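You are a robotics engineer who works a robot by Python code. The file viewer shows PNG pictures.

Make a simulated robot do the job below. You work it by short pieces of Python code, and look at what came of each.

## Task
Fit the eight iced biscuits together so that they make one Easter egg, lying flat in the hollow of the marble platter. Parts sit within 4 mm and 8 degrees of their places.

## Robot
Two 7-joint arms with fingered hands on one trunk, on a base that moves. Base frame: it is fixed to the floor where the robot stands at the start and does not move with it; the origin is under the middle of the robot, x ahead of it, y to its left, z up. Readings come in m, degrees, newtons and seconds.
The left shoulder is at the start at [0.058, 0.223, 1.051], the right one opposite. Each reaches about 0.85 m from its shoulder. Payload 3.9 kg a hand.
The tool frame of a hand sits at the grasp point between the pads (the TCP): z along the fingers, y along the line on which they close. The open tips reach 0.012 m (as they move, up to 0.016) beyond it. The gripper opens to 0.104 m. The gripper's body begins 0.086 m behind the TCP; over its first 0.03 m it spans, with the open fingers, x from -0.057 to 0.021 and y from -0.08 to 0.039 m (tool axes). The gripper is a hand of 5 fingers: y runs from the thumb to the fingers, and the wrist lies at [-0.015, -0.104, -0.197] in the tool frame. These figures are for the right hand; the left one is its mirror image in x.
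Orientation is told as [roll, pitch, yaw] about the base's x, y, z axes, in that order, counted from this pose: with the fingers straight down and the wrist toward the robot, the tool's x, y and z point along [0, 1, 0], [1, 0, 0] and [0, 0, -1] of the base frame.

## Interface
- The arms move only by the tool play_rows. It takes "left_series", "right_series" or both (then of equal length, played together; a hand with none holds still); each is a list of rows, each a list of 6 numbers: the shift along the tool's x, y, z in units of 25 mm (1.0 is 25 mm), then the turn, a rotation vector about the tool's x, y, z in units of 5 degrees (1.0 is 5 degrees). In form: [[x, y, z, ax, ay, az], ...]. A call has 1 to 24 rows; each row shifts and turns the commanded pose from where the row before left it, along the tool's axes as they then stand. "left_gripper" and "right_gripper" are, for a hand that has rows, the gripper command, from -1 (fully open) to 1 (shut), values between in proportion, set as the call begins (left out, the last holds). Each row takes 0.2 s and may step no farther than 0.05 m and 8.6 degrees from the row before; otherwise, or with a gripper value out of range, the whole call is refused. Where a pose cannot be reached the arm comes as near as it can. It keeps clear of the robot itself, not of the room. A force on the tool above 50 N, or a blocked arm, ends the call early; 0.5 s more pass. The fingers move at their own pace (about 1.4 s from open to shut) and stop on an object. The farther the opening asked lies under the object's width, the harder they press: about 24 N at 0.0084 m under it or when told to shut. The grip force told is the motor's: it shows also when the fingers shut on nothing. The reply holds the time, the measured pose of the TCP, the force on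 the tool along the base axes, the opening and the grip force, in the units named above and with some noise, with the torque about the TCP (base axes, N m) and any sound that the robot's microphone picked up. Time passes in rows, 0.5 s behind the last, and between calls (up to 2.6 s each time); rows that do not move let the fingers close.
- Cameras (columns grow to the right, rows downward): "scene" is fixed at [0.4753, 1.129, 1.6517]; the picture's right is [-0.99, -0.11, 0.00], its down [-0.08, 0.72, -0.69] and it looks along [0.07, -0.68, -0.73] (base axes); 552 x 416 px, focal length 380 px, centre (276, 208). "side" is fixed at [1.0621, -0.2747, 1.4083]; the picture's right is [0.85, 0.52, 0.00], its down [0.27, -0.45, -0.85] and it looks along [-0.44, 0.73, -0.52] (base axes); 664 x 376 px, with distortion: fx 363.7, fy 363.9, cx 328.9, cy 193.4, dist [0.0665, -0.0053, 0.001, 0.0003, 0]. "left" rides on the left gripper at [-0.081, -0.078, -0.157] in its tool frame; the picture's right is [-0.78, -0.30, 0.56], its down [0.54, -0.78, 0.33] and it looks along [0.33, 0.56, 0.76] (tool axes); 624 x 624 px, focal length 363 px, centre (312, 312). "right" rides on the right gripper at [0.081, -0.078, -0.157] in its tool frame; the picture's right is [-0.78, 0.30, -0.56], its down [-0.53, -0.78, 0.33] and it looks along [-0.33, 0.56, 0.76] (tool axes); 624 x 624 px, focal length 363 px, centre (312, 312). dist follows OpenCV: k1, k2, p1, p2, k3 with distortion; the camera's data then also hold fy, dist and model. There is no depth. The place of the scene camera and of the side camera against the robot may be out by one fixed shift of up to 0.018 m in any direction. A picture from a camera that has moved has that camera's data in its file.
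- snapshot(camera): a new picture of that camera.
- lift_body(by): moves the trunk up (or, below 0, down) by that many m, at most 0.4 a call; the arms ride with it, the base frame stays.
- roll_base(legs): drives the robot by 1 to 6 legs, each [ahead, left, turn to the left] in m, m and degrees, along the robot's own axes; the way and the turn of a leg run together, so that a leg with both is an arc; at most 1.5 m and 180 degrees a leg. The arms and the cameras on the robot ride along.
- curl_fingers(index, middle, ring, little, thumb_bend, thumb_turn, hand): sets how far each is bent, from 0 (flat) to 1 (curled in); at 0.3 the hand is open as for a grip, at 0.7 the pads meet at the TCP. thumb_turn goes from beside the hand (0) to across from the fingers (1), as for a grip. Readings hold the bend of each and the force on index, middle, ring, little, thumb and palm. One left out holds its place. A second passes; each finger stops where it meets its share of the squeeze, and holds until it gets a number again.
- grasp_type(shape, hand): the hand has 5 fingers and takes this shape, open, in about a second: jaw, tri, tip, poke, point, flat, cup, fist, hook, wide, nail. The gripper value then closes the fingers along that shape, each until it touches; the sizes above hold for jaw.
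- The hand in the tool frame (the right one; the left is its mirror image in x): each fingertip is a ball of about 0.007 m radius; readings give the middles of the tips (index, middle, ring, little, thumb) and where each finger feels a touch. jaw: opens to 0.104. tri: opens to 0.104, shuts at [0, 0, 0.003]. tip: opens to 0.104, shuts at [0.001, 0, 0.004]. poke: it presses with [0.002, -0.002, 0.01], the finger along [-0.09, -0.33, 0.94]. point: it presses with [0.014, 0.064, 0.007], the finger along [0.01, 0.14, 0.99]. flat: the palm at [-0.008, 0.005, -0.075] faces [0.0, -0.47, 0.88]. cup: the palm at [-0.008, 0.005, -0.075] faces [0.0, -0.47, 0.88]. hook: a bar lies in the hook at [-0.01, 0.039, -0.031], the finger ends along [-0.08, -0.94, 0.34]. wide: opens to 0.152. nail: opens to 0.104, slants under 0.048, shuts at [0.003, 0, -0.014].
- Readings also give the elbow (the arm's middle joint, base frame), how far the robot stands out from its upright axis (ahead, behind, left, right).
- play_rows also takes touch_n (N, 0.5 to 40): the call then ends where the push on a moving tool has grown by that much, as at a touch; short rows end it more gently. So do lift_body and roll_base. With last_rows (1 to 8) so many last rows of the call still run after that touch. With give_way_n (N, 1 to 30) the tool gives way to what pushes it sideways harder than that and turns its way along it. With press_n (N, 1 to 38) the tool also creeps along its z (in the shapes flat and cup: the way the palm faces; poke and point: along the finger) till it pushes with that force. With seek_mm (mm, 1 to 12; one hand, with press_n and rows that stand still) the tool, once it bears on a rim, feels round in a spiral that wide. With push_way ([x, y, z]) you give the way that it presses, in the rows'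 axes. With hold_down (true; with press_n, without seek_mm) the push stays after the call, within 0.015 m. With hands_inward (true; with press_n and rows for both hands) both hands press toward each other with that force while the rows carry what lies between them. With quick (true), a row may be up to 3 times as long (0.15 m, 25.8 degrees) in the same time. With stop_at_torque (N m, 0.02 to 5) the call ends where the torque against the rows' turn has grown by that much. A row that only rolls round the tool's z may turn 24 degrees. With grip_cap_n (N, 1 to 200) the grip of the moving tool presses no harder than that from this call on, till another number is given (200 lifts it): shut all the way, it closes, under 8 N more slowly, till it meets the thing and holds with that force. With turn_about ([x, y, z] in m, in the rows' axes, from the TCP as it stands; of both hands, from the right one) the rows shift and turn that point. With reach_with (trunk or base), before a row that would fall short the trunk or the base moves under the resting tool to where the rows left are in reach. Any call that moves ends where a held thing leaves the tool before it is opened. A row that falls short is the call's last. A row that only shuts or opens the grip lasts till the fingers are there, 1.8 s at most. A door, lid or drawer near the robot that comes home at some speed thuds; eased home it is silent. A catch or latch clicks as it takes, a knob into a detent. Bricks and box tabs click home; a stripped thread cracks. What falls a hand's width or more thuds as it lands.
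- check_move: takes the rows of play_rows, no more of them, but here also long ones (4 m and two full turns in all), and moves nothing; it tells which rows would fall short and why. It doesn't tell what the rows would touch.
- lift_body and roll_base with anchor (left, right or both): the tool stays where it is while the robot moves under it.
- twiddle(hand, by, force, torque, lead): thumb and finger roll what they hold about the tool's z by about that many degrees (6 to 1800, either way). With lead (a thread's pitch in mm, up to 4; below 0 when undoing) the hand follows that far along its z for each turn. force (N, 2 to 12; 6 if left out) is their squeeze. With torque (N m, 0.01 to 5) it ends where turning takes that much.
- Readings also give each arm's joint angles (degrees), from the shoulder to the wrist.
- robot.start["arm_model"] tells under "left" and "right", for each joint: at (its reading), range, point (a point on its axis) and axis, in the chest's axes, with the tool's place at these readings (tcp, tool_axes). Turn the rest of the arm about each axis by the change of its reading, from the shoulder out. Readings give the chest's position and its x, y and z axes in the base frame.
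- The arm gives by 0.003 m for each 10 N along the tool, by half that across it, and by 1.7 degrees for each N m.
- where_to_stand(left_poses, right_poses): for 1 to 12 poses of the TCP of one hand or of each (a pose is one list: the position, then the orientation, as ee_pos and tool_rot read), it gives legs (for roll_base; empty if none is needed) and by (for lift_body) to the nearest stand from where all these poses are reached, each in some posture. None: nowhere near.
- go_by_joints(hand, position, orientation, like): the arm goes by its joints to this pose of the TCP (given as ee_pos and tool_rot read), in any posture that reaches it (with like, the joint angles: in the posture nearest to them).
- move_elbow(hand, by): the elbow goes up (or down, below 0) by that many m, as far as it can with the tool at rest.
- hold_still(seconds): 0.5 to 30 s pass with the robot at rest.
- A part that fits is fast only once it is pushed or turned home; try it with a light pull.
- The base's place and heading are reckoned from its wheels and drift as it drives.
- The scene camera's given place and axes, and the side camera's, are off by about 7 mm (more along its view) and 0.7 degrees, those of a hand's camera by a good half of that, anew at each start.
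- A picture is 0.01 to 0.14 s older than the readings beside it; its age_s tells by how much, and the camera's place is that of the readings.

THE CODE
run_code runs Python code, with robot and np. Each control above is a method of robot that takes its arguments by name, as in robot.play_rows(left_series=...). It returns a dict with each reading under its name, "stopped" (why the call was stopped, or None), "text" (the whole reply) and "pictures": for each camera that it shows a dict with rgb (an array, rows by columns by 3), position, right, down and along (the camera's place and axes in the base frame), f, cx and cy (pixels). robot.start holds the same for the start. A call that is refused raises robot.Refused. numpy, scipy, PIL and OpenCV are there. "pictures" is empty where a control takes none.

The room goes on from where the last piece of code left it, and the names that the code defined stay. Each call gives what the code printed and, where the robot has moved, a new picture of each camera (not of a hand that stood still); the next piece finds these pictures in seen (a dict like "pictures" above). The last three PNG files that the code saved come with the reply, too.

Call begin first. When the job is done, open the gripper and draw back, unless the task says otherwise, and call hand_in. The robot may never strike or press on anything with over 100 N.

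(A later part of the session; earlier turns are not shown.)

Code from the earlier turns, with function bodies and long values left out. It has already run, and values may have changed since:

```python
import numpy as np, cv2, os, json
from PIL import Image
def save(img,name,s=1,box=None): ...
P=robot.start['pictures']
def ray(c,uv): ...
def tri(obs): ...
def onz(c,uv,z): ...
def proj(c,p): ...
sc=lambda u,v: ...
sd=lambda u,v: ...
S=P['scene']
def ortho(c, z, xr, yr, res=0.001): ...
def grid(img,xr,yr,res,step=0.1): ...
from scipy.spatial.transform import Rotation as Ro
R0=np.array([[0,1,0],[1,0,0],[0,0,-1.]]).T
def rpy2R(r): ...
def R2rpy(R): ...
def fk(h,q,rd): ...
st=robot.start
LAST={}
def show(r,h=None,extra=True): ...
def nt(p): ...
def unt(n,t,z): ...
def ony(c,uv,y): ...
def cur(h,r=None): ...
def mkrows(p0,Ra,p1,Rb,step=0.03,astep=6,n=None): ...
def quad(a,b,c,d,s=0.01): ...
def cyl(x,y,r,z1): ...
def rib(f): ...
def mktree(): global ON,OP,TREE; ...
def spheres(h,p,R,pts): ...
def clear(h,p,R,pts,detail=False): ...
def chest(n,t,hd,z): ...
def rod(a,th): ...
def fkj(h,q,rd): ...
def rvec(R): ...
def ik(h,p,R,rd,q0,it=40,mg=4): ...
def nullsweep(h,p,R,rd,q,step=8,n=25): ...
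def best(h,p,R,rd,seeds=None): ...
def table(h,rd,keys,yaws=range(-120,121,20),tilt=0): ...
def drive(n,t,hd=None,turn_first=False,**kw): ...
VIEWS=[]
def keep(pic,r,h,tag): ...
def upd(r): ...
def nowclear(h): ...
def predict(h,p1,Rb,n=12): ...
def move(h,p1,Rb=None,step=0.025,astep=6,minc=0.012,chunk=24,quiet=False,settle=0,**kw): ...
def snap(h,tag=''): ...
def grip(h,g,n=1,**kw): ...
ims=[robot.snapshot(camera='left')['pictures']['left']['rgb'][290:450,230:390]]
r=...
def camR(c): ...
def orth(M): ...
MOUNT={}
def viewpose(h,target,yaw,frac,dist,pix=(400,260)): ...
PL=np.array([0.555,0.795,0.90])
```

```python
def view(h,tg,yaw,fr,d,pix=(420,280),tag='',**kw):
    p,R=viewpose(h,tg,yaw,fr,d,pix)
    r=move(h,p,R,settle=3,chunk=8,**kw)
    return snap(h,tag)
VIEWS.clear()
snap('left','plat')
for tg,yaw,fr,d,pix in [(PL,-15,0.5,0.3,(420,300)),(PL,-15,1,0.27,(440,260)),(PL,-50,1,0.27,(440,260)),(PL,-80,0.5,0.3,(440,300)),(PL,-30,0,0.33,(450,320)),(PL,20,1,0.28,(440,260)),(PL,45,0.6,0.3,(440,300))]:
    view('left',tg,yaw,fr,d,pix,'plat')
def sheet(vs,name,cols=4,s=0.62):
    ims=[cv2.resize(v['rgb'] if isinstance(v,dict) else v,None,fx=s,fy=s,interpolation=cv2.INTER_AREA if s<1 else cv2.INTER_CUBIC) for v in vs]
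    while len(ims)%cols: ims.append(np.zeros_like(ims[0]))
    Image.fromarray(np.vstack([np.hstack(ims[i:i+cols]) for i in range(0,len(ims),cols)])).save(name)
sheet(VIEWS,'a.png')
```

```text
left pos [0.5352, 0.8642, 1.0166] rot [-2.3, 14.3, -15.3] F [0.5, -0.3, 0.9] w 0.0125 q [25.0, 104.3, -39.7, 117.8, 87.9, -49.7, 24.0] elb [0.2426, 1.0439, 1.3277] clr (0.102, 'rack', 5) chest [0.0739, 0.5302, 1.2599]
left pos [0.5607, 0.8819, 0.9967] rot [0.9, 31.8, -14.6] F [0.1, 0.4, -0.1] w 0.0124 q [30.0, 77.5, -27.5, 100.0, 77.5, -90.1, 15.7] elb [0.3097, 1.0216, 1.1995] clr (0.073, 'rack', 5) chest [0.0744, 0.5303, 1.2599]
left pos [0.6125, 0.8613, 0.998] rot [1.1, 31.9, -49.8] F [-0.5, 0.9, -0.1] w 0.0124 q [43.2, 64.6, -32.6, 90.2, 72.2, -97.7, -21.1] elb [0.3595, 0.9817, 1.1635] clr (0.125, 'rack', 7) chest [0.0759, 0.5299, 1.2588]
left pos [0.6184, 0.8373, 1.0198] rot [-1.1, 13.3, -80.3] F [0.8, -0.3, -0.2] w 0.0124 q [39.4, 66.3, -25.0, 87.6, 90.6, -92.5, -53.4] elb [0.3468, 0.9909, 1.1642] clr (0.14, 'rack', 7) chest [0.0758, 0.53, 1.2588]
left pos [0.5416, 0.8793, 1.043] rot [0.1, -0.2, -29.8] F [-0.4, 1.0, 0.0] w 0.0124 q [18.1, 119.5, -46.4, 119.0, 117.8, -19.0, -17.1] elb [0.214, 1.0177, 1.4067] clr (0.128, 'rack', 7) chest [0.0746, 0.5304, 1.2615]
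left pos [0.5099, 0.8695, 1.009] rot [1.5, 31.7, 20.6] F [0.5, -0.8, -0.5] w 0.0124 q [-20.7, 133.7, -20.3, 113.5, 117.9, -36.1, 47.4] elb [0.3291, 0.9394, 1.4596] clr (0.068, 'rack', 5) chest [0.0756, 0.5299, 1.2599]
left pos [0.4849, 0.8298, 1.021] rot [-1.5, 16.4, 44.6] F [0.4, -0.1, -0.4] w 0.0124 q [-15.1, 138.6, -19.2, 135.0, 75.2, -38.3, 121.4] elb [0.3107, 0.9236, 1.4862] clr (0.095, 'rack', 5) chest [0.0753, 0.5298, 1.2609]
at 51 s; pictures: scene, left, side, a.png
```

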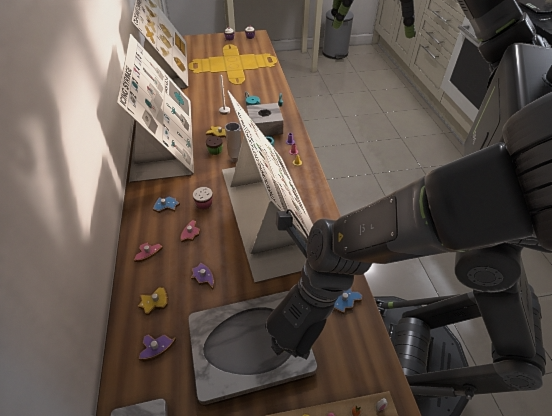

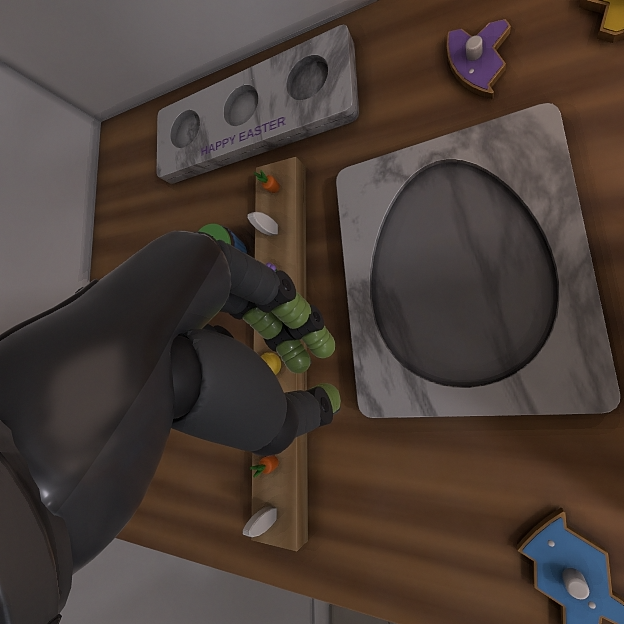

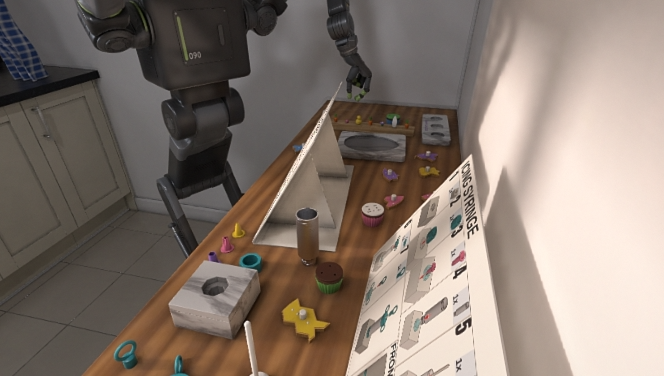

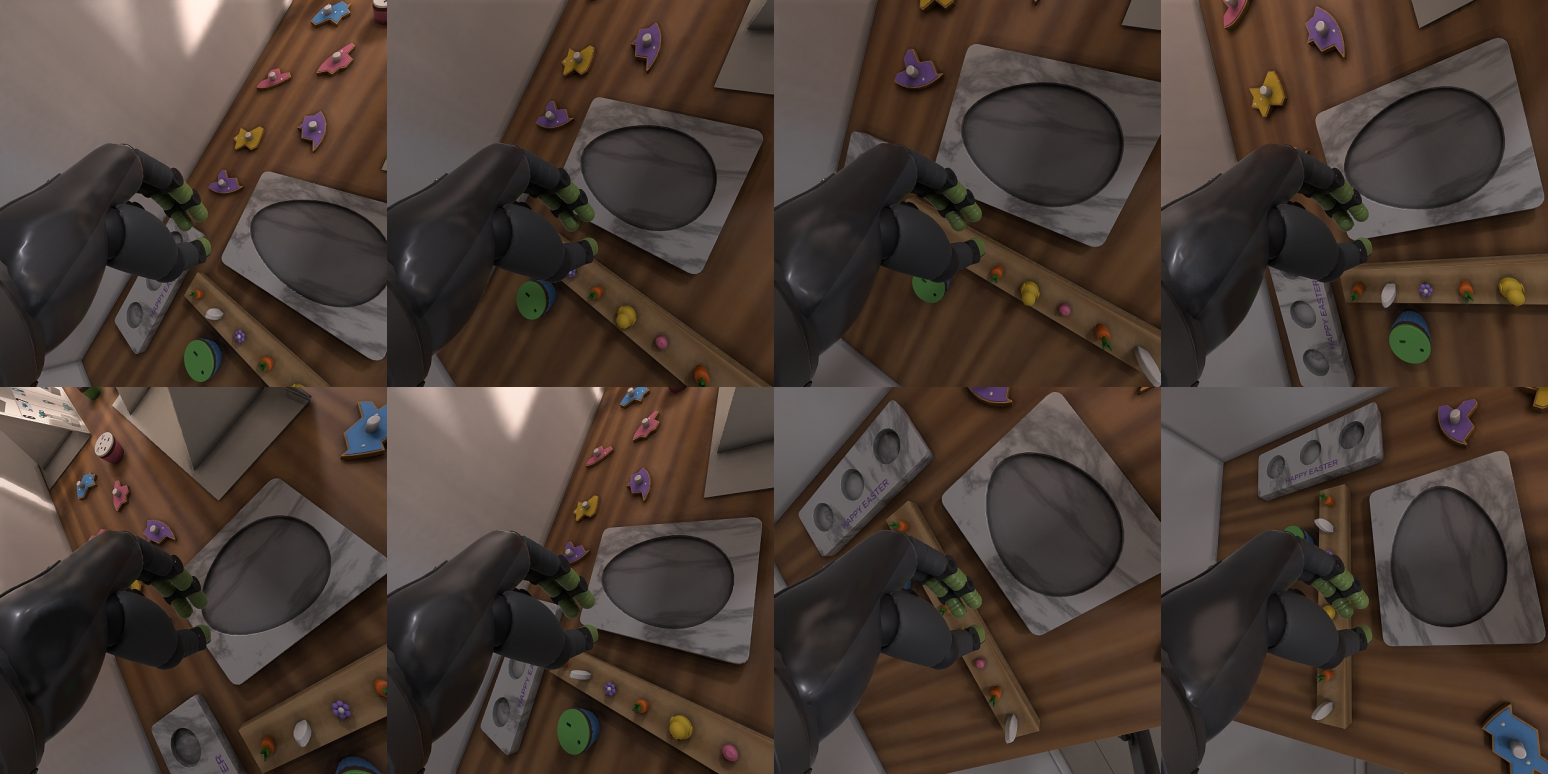

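```python
xr=(0.3,1.0);yr=(0.25,1.05)
a=ortho(VIEWS[0],0.88,xr,yr);b=ortho(S,0.88,xr,yr)
save(grid(a//2+b//2,xr,yr,0.001),'a.png',1.3)
Z=0.88
for tg,yaw,fr,d,pix in [((0.78,0.77,Z),0,0.9,0.25,(420,230)),((0.75,0.68,Z),-30,0.9,0.25,(420,230)),((0.82,0.55,Z),-40,0.8,0.27,(420,200)),((0.82,0.47,Z),-50,0.7,0.28,(420,200)),((0.37,0.668,Z),-30,0.9,0.24,(420,230))]:
    p,R=viewpose('left',tg,yaw,fr,d,pix);print(p,R2rpy(R),predict('left',p,R))
```

```text
[0.7424 0.8553 0.9574] [ 1.1243 33.4465  0.3378] (False, (0.015, 'wall', 4), array([-66., 147.,   2.,  57., 161., -48.,  -4.]))
[0.7601 0.7726 0.9574] [  1.1243  33.4465 -29.6622] (False, (0.027, 'wall', 5), array([-66., 147.,  18.,  62., 144., -48., -17.]))
[0.8373 0.6579 0.9776] [  3.2797  32.5397 -39.0426] (False, (-0.011, 'wall', 5), array([-66., 147.,  34.,  65., 126., -47., -11.]))
[0.8507 0.5806 0.9826] [  2.7877  28.4759 -49.2925] (False, (0.003, 'wall', 5), array([-66., 147.,  40.,  70., 122., -42., -14.]))
[0.3806 0.7603 0.9474] [  1.1243  33.4465 -29.6622] (True, (0.082, 'rack', 5), array([-40., 145.,  -8., 141.,  59., -22.,  77.]))
at 51 s; pictures: a.png
```

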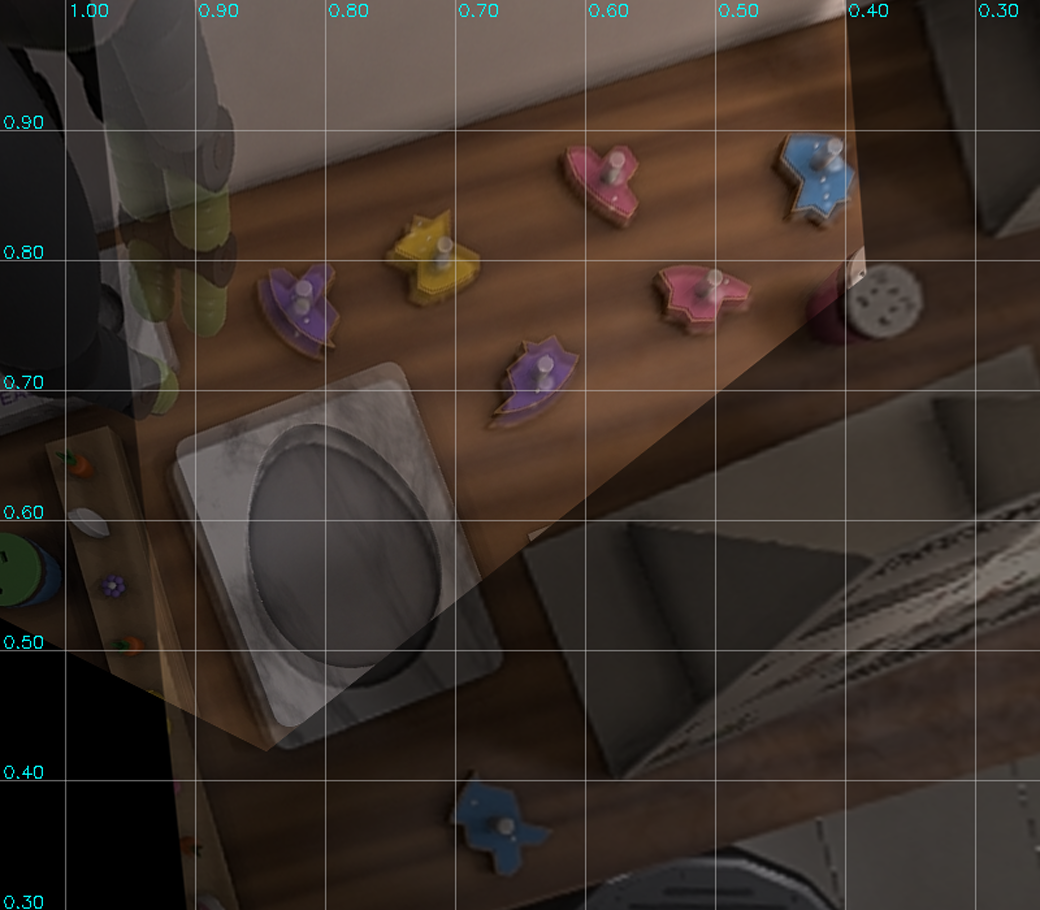

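```python
r=move('left',[0.56,0.87,1.05],[0,25,-20],chunk=4)
for tg,yaw,fr,d,pix in [((0.77,0.80,Z),10,0.5,0.25,(400,230)),((0.78,0.72,Z),-10,0.6,0.25,(400,230)),((0.72,0.66,Z),-40,0.7,0.23,(400,230)),((0.82,0.55,Z),-30,0.5,0.27,(420,200)),((0.82,0.47,Z),-40,0.4,0.28,(420,200)),((0.37,0.668,Z),-30,0.9,0.24,(420,230))]:
    p,R=viewpose('left',tg,yaw,fr,d,pix);print(p,R2rpy(R),predict('left',p,R))
```

```text
left pos [0.5602, 0.8705, 1.0485] rot [-0.1, 25.3, -20.2] F [0.7, -0.1, -0.5] w 0.0124 q [-14.2, 117.3, -5.3, 105.7, 110.1, -52.6, 9.1] elb [0.301, 0.9978, 1.3985] clr (0.131, 'rack', 5) chest [0.0761, 0.5302, 1.2596]
[0.6951 0.8648 0.9412] [-0.7212 19.441   9.8765] (True, (0.057, 'stand', 5), array([-59., 130.,  15.,  78., 117., -34.,  34.]))
[0.736  0.8059 0.9451] [ -0.8812  23.3289 -10.1819] (False, (0.043, 'wall', 4), array([-66., 147.,   5.,  63., 164., -36., -13.]))
[0.7317 0.7511 0.9291] [ -1.0508  27.2166 -40.2544] (False, (0.064, 'wall', 5), array([-66., 147.,  11.,  67., 164., -38., -40.]))
[0.8026 0.6704 0.9617] [  1.9052  20.3438 -29.6581] (False, (0.02, 'wall', 5), array([-66., 147.,  29.,  69., 129., -36.,  -1.]))
[0.8168 0.5985 0.9647] [  1.5002  16.2761 -39.7855] (False, (0.03, 'wall', 5), array([-66., 147.,  35.,  73., 125., -31.,  -4.]))
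[0.3806 0.7603 0.9474] [  1.1243  33.4465 -29.6622] (True, (0.109, 'rack', 5), array([-37., 124.,   1., 141.,  70., -43.,  58.]))
at 55 s; pictures: scene, left, side
```

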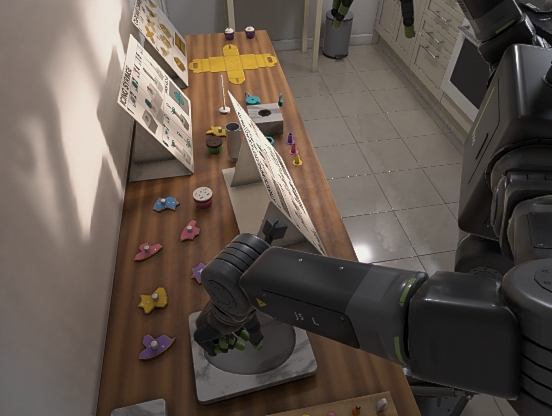

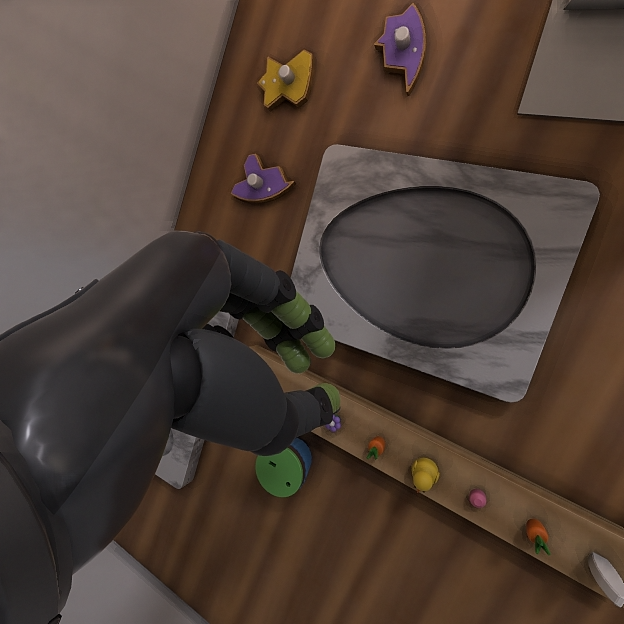

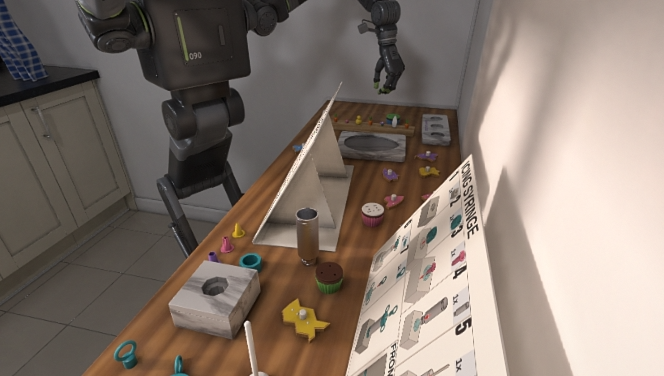

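```python
snap('left','plat')
r=robot.move_elbow(hand='left',by=-0.18);upd(r);print(r['left_joint angles'],r['left_elbow'],r['left_ee_pos'],nowclear('left'))
for tg,yaw,fr,d,pix in [((0.77,0.80,Z),10,0.5,0.25,(400,230)),((0.78,0.72,Z),-10,0.6,0.25,(400,230)),((0.72,0.66,Z),-40,0.7,0.23,(400,230)),((0.82,0.55,Z),-30,0.5,0.27,(420,200)),((0.82,0.47,Z),-40,0.4,0.28,(420,200)),((0.37,0.668,Z),-30,0.9,0.24,(420,230))]:
    p,R=viewpose('left',tg,yaw,fr,d,pix);print(p,R2rpy(R),predict('left',p,R))
```

```text
[-37.6, 94.9, 37.5, 105.8, 90.5, -77.4, 14.5] [0.2925, 1.0341, 1.2825] [0.5605, 0.8701, 1.0489] (0.132, 'rack', 5)
[0.6951 0.8648 0.9412] [-0.7212 19.441   9.8765] (True, (0.057, 'stand', 5), array([-66., 121.,  33.,  78., 100., -44.,  40.]))
[0.736  0.8059 0.9451] [ -0.8812  23.3289 -10.1819] (False, (0.043, 'wall', 4), array([-66., 147.,   7.,  64., 158., -36.,  -8.]))
[0.7317 0.7511 0.9291] [ -1.0508  27.2166 -40.2544] (False, (0.064, 'wall', 5), array([-66., 147.,  16.,  69., 149., -39., -28.]))
[0.8026 0.6704 0.9617] [  1.9052  20.3438 -29.6581] (False, (0.02, 'wall', 5), array([-66., 147.,  29.,  69., 129., -36.,  -1.]))
[0.8168 0.5985 0.9647] [  1.5002  16.2761 -39.7855] (False, (0.03, 'wall', 5), array([-66., 147.,  35.,  73., 125., -31.,  -4.]))
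[0.3806 0.7603 0.9474] [  1.1243  33.4465 -29.6622] (True, (0.109, 'rack', 5), array([-52., 101.,  26., 141.,  70., -67.,  47.]))
at 57 s; pictures: scene, side
```

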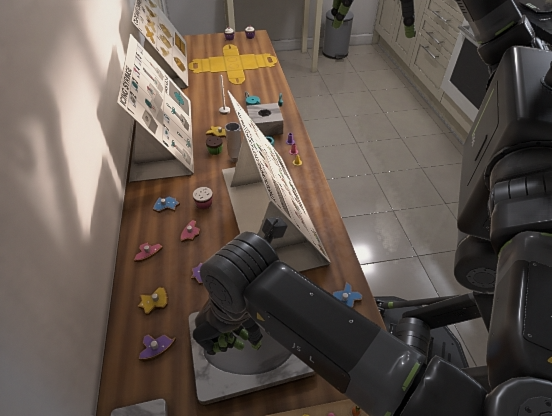

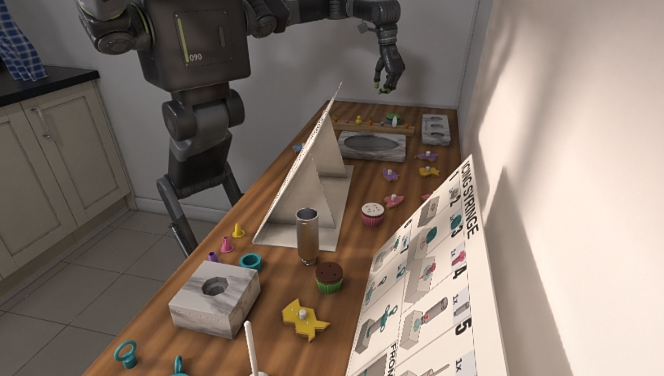

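```python
def simjoint(h,q1):
    q0=np.array(LAST[h+'_joint angles']);w=(9,);zmin=9
    for s in np.linspace(0,1,25):
        p,R,pts,_=fkj(h,q0+(q1-q0)*s,LAST);c=clear(h,p,R,pts,True);zmin=min(zmin,p[2])
        if c[0]<w[0]:w=c
    return w,round(zmin,3)
def goj(h,p,R,seed,minc=0.04,dry=False):
    if np.ndim(R)==1:R=rpy2R(R)
    q,ok=ik(h,np.array(p),R,LAST,seed);w=simjoint(h,q);print('plan',ok,np.round(q),w)
    if dry or not ok or w[0][0]<minc: return None
    r=robot.go_by_joints(hand=h,position=[float(x) for x in p],orientation=[float(x) for x in R2rpy(R)],like=[float(x) for x in q]);upd(r)
    print(r['stopped'],r[h+'_ee_pos'],r[h+'_tool_rot'],r[h+'_joint angles'],r[h+'_elbow'],nowclear(h));return r
goj('left',[0.58,0.86,1.07],[0,20,-20],[70,75,-65,100,90,-75,15])
for tg,yaw,fr,d,pix in [((0.77,0.80,Z),10,0.5,0.25,(400,230)),((0.78,0.72,Z),-10,0.6,0.25,(400,230)),((0.72,0.66,Z),-40,0.7,0.23,(400,230)),((0.82,0.55,Z),-30,0.5,0.27,(420,200)),((0.82,0.47,Z),-40,0.4,0.28,(420,200)),((0.37,0.668,Z),-30,0.9,0.24,(420,230))]:
    p,R=viewpose('left',tg,yaw,fr,d,pix);print(p,R2rpy(R),predict('left',p,R))
```

```text
plan True [ 72.  86. -65. 105.  86. -80.  14.] ((0.129, 'rack', 5), np.float64(1.053))
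None [0.5795, 0.8599, 1.07] [-0.1, 20.0, -20.1] [-67.6, 93.7, 74.4, 105.5, 88.9, -79.5, 14.4] [0.2968, 1.0388, 1.2636] (0.148, 'lwall', 15)
[0.6951 0.8648 0.9412] [-0.7212 19.441   9.8765] (True, (0.057, 'stand', 5), array([-66., 120.,  36.,  78.,  98., -46.,  40.]))
[0.736  0.8059 0.9451] [ -0.8812  23.3289 -10.1819] (False, (0.043, 'wall', 4), array([-66., 147.,   8.,  62., 158., -38.,  -8.]))
[0.7317 0.7511 0.9291] [ -1.0508  27.2166 -40.2544] (False, (0.064, 'wall', 5), array([-66., 147.,  17.,  68., 149., -40., -28.]))
[0.8026 0.6704 0.9617] [  1.9052  20.3438 -29.6581] (False, (0.02, 'wall', 5), array([-66., 147.,  30.,  68., 129., -37.,  -2.]))
[0.8168 0.5985 0.9647] [  1.5002  16.2761 -39.7855] (False, (0.03, 'wall', 5), array([-66., 147.,  35.,  72., 125., -33.,  -4.]))
[0.3806 0.7603 0.9474] [  1.1243  33.4465 -29.6622] (True, (0.112, 'sign', 8), array([-66.,  96.,  44., 142.,  71., -73.,  45.]))
at 61 s; pictures: scene, left, side
```

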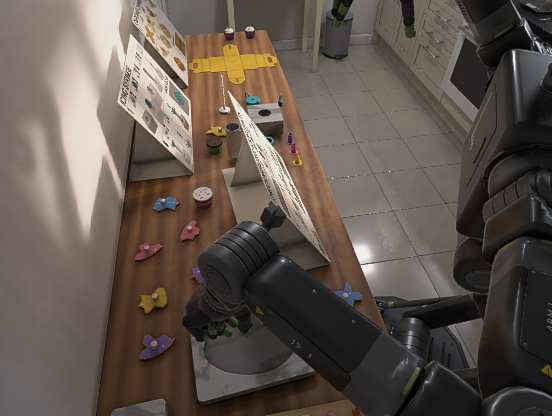

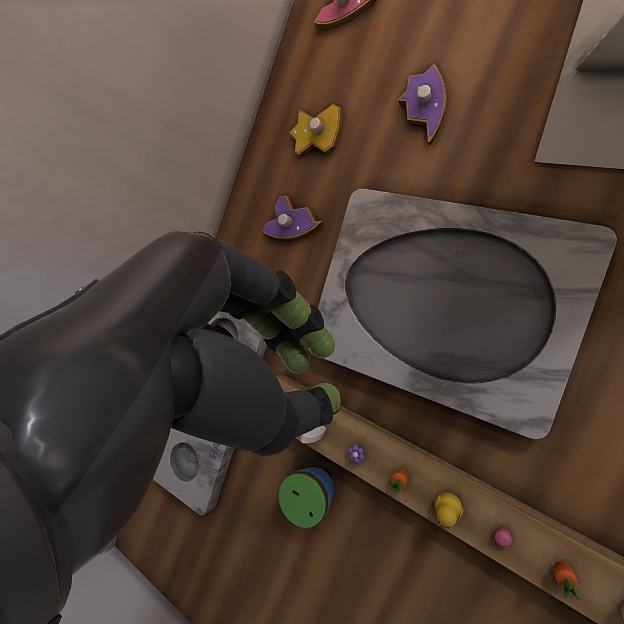

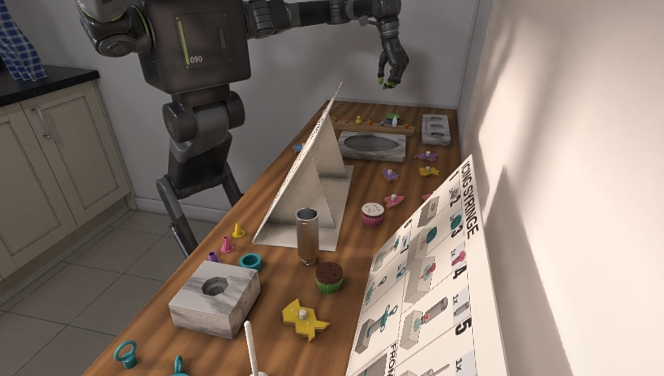

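```python
snap('left','plat')
r=move('left',[0.56,0.86,1.22],[0,10,-15],chunk=4)
goj('left',[0.62,0.82,1.25],[0,0,-15],[73,63,-16,96,69,-105,14])
```

```text
left pos [0.562, 0.8587, 1.22] rot [0.0, 10.1, -15.1] F [0.0, -0.2, -0.2] w 0.0124 q [-46.1, 93.0, 78.7, 108.2, 92.3, -95.0, 21.4] elb [0.2853, 1.0403, 1.2784] clr (0.141, 'lwall', 15) chest [0.0751, 0.5311, 1.2557]
plan True [  64.   66.  -16.  104.   72. -107.   20.] ((0.129, 'lwall', 15), np.float64(1.204))
None [0.6206, 0.8199, 1.2491] [-0.2, 0.1, -15.0] [71.5, 71.9, -27.6, 103.9, 77.2, -101.2, 22.3] [0.3621, 1.0017, 1.2337] (0.17, 'wall', 5)
at 68 s; pictures: scene, left, side
```

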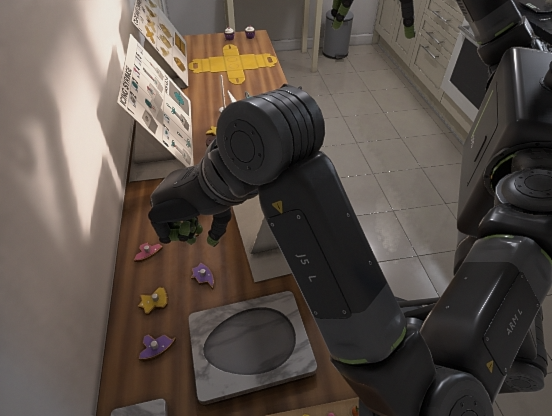

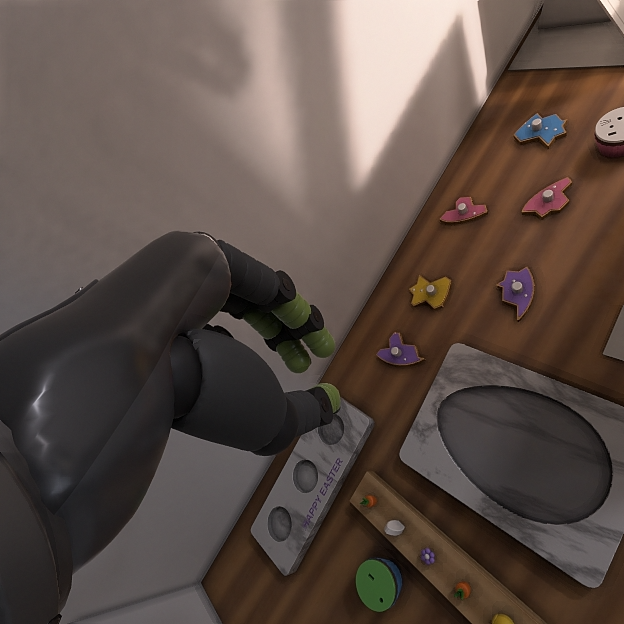

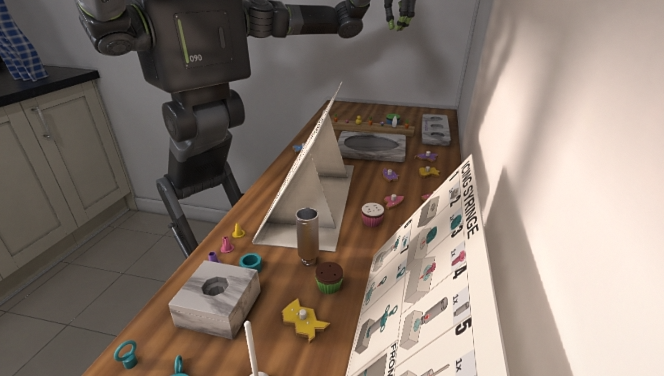

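```python
snap('left','high')
r=move('left',[0.68,0.80,1.05],[0,12,-10],chunk=4)
snap('left','mid')
for tg,yaw,fr,d,pix in [((0.77,0.80,Z),10,0.5,0.26,(400,210)),((0.78,0.72,Z),-10,0.6,0.26,(400,210)),((0.72,0.66,Z),-40,0.7,0.24,(400,210))]:
    view('left',tg,yaw,fr,d,pix,'near')
for tg,yaw,fr,d,pix in [((0.82,0.55,Z),-30,0.5,0.29,(420,180)),((0.82,0.47,Z),-40,0.4,0.3,(420,180)),((0.82,0.47,Z),-50,0.5,0.3,(420,150))]:
    p,R=viewpose('left',tg,yaw,fr,d,pix);print(p,R2rpy(R),predict('left',p,R))
sheet(VIEWS[-4:],'a.png',2,1)
```

```text
left pos [0.6795, 0.8, 1.0512] rot [-0.1, 12.2, -10.1] F [-0.4, -0.2, 0.5] w 0.0124 q [52.2, 64.2, -37.6, 94.3, 64.5, -85.2, 24.3] elb [0.3746, 0.9782, 1.1805] clr (0.108, 'wall', 5) chest [0.0772, 0.5312, 1.2605]
left pos [0.6842, 0.8701, 0.9501] rot [0.1, 20.4, 10.2] F [0.1, -0.7, 0.2] w 0.0124 q [45.9, 63.8, -41.8, 80.0, 61.8, -79.9, 33.8] elb [0.3672, 0.9778, 1.1619] clr (0.067, 'stand', 5) chest [0.0773, 0.5301, 1.2597]
left pos [0.724, 0.8112, 0.955] rot [0.4, 24.7, -10.0] F [-0.4, -0.8, 0.8] w 0.0124 q [58.0, 49.7, -45.8, 64.0, 61.1, -84.7, 9.9] elb [0.4247, 0.9111, 1.1529] clr (0.051, 'wall', 4) chest [0.0776, 0.5301, 1.2597]
left pos [0.73, 0.7634, 0.9394] rot [0.2, 29.0, -39.9] F [-0.1, 0.1, 0.1] w 0.0124 q [62.5, 40.4, -49.8, 54.8, 63.3, -86.8, -18.8] elb [0.4519, 0.8641, 1.151] clr (0.064, 'wall', 5) chest [0.0765, 0.529, 1.2595]
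[0.7928 0.6843 0.9792] [  2.7936  21.4637 -29.4704] (True, (0.025, 'wall', 5), array([ 72.,  28., -51.,  42.,  57., -81., -10.]))
[0.8086 0.6154 0.9802] [  2.1955  17.1734 -39.6684] (True, (0.033, 'wall', 5), array([ 75.,  20., -51.,  33.,  58., -75., -19.]))
[0.838  0.6241 0.9865] [  4.1163  23.0538 -49.1602] (False, (0.005, 'wall', 5), array([ 85.,   8., -57.,   2.,  63., -72., -43.]))
at 78 s; pictures: scene, left, side, a.png
```

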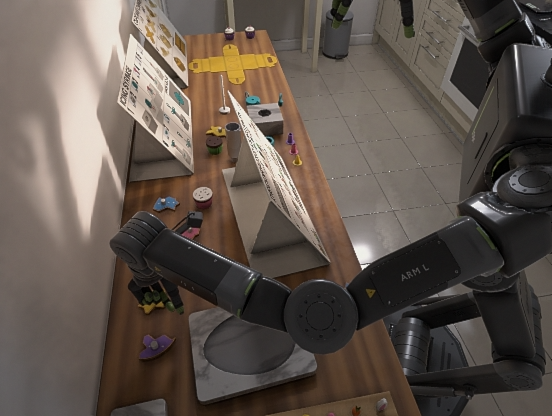

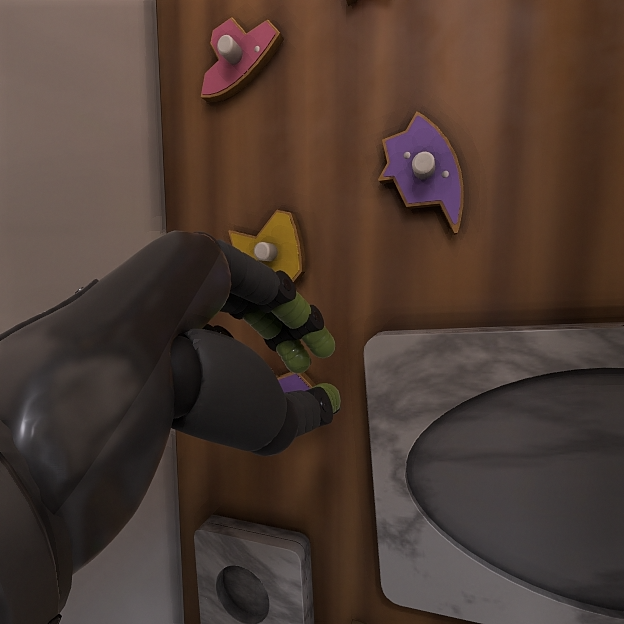

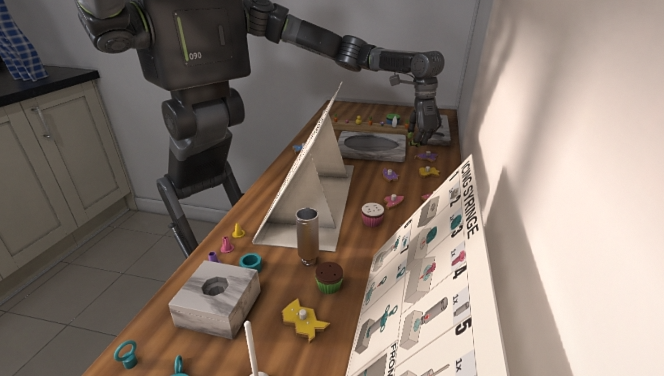

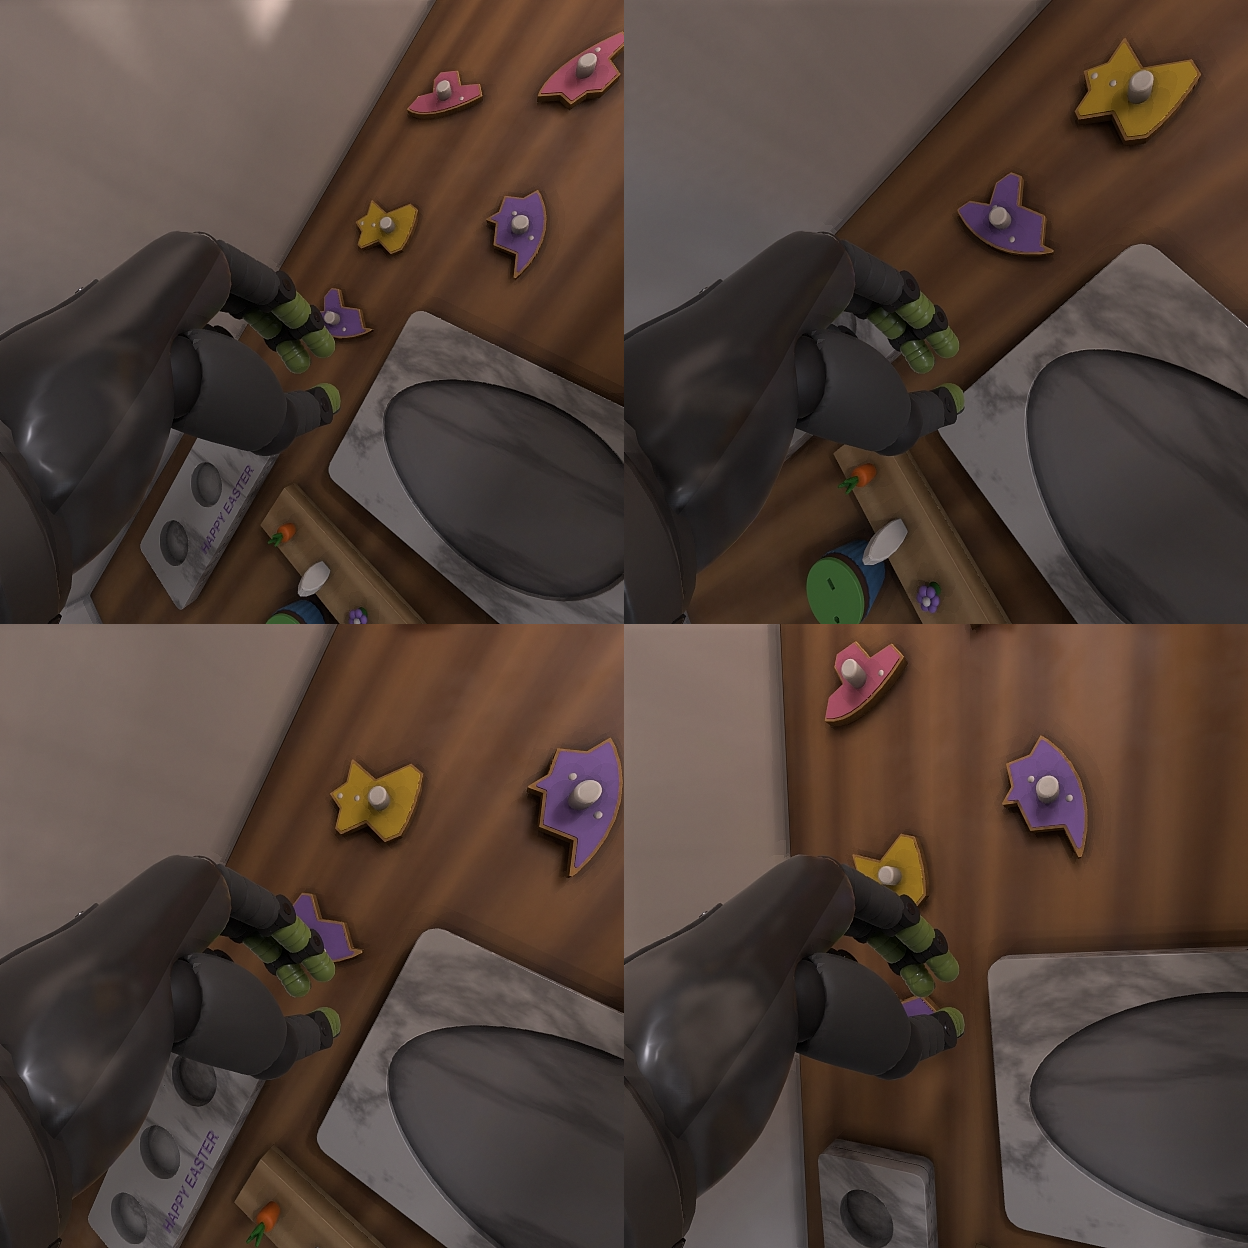

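```python
v=VIEWS[-1]
for uv in [(157,5),(166,225),(182,610)]: print(nt(onz(v,uv,0.871)))
v=VIEWS[-4]
for uv in [(436,1),(275,258)]: print(nt(onz(v,uv,0.871)))
for tg,yaw,fr,d,pix in [((0.81,0.56,Z),-30,0.4,0.28,(420,190)),((0.81,0.47,Z),-40,0.3,0.29,(420,180)),((0.80,0.47,Z),-60,0.2,0.27,(420,200))]:
    p,R=viewpose('left',tg,yaw,fr,d,pix);print(p,R2rpy(R),predict('left',p,R))
    view('left',tg,yaw,fr,d,pix,'far',minc=0.025)
sheet(VIEWS[-3:],'a.png',2,1)
```

```text
[1.0671 0.2615 0.871 ]
[1.0675 0.4306 0.871 ]
[1.0679 0.7749 0.871 ]
[1.0707 0.2173 0.871 ]
[1.0855 0.5468 0.871 ]
[0.7825 0.691  0.9635] [  1.8484  16.7293 -29.7282] (True, (0.035, 'wall', 5), array([ 65.,  34., -48.,  54.,  58., -77.,  -6.]))
left pos [0.7821, 0.6928, 0.962] rot [1.8, 16.7, -29.7] F [-0.8, -0.4, -0.1] w 0.0124 q [64.9, 34.3, -47.8, 53.8, 57.3, -77.7, -5.9] elb [0.4643, 0.8292, 1.1516] clr (0.037, 'wall', 5) chest [0.0765, 0.5291, 1.2595]
[0.7971 0.617  0.9627] [  1.6245  12.8814 -39.8166] (True, (0.036, 'wall', 5), array([ 68.,  26., -49.,  47.,  58., -73., -14.]))
left pos [0.7971, 0.6157, 0.9635] rot [1.5, 13.0, -39.7] F [-0.1, 0.1, 0.3] w 0.0124 q [68.0, 25.8, -49.7, 46.6, 58.9, -72.6, -13.9] elb [0.4796, 0.7797, 1.1606] clr (0.047, 'wall', 5) chest [0.0771, 0.5281, 1.26]
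[0.8386 0.597  0.9422] [  0.7347   8.1387 -59.9477] (False, (0.019, 'wall', 5), array([ 80.,  10., -50.,   2.,  76., -64., -61.]))
Traceback (most recent call last):
  File "code22", line 8, in <module>
    view('left',tg,yaw,fr,d,pix,'far',minc=0.025)
    ~~~~^^^^^^^^^^^^^^^^^^^^^^^^^^^^^^^^^^^^^^^^^
  File "code15", line 4, in view
    r=move(h,p,R,settle=3,chunk=8,**kw)
  File "code11", line 23, in move
    if w[0]<minc: raise Exception('predicted clearance %s %s %s'%(w,ok,q))
                  ^^^^^^^^^^^^^^^^^^^^^^^^^^^^^^^^^^^^^^^^^^^^^^^^^^^^^^^^
Exception: predicted clearance (0.019, 'wall', 5) False [ 80.  10. -50.   2.  76. -64. -61.]
at 81 s; pictures: scene, left, side
```

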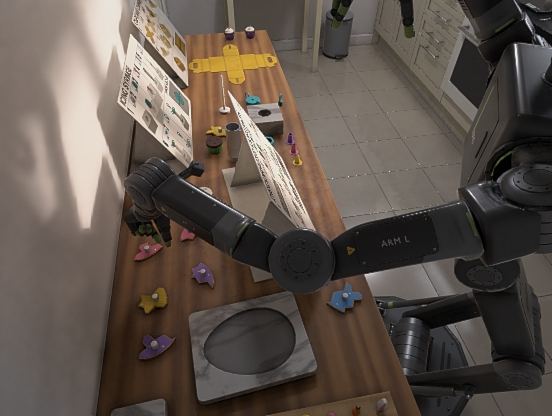

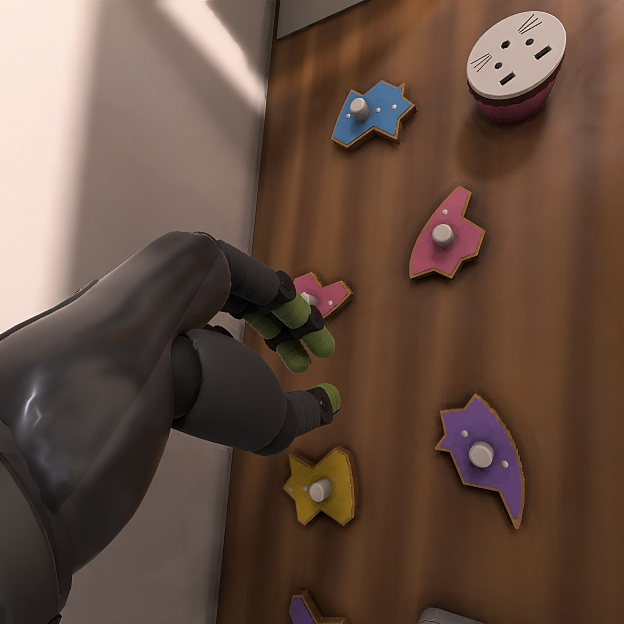

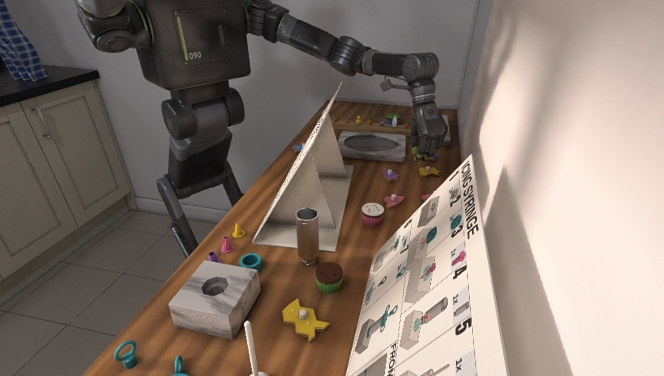

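```python
WALLN=1.065
for p,rp in [([0.80,0.56,0.955],[0,0,-35]),([0.78,0.60,0.95],[0,5,-5])]:
    print(predict('left',np.array(p),rpy2R(rp)))
    move('left',p,rp,settle=3,chunk=4,minc=0.025);snap('left','far')
move('left',[0.70,0.78,1.02],[0,10,-20],chunk=4,settle=3);snap('left','mid')
move('left',[0.52,0.83,1.04],[0,15,-35],chunk=4,settle=3);snap('left','plat')
for tg,yaw,fr,d,pix in [((0.37,0.668,Z),-50,0.7,0.25,(420,230)),((0.37,0.668,Z),-80,0.5,0.25,(420,260)),((0.37,0.668,Z),-20,0.9,0.25,(450,260))]:
    p,R=viewpose('left',tg,yaw,fr,d,pix);print(p,R2rpy(R),predict('left',p,R))
sheet(VIEWS[-6:],'a.png',3,0.8)
```

```text
(True, (0.052, 'wall', 5), array([ 61.,  27., -48.,  59.,  53., -61.,  -0.]))
left pos [0.7992, 0.5583, 0.955] rot [0.1, -0.1, -35.0] F [-0.4, 0.1, -0.1] w 0.0124 q [60.5, 26.5, -47.5, 58.8, 52.9, -60.5, -0.2] elb [0.4648, 0.7905, 1.1222] clr (0.061, 'sign', 20) chest [0.077, 0.5277, 1.26]
(True, (0.053, 'sign', 21), array([ 58.,  29., -48.,  68.,  36., -74.,  37.]))
left pos [0.7803, 0.6031, 0.9485] rot [0.3, 4.9, -5.3] F [0.4, -1.2, -0.2] w 0.0124 q [58.0, 29.9, -49.2, 69.1, 36.3, -73.6, 37.4] elb [0.4569, 0.81, 1.1182] clr (0.053, 'sign', 21) chest [0.0769, 0.5279, 1.2599]
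left pos [0.6999, 0.7781, 1.022] rot [-0.1, 10.1, -19.8] F [0.3, 0.6, 0.5] w 0.0124 q [49.9, 59.5, -36.9, 89.7, 63.8, -79.9, 13.3] elb [0.3846, 0.9572, 1.1597] clr (0.1, 'wall', 5) chest [0.0756, 0.5304, 1.2603]
left pos [0.5212, 0.8312, 1.0391] rot [-0.2, 14.7, -34.9] F [0.3, -0.5, 0.6] w 0.0124 q [31.3, 100.2, -38.1, 121.1, 91.8, -57.9, 6.2] elb [0.2492, 1.0478, 1.3111] clr (0.122, 'lwall', 15) chest [0.0754, 0.5308, 1.26]
[0.4052 0.7592 0.9515] [  0.8307  26.0146 -49.8081] (True, (0.101, 'sign', 4), array([ 23.,  87., -43., 140.,  68., -70.,  19.]))
[0.4379 0.7238 0.946 ] [ -0.7492  16.7362 -80.1102] (True, (0.056, 'sign', 4), array([ 26.,  80., -43., 132.,  79., -65., -18.]))
[0.3835 0.7573 0.9576] [  2.1208  27.9173 -19.4728] (False, (0.115, 'rack', 5), array([ 24.,  87., -44., 144.,  63., -76.,  54.]))
at 94 s; pictures: scene, left, side, a.png
```

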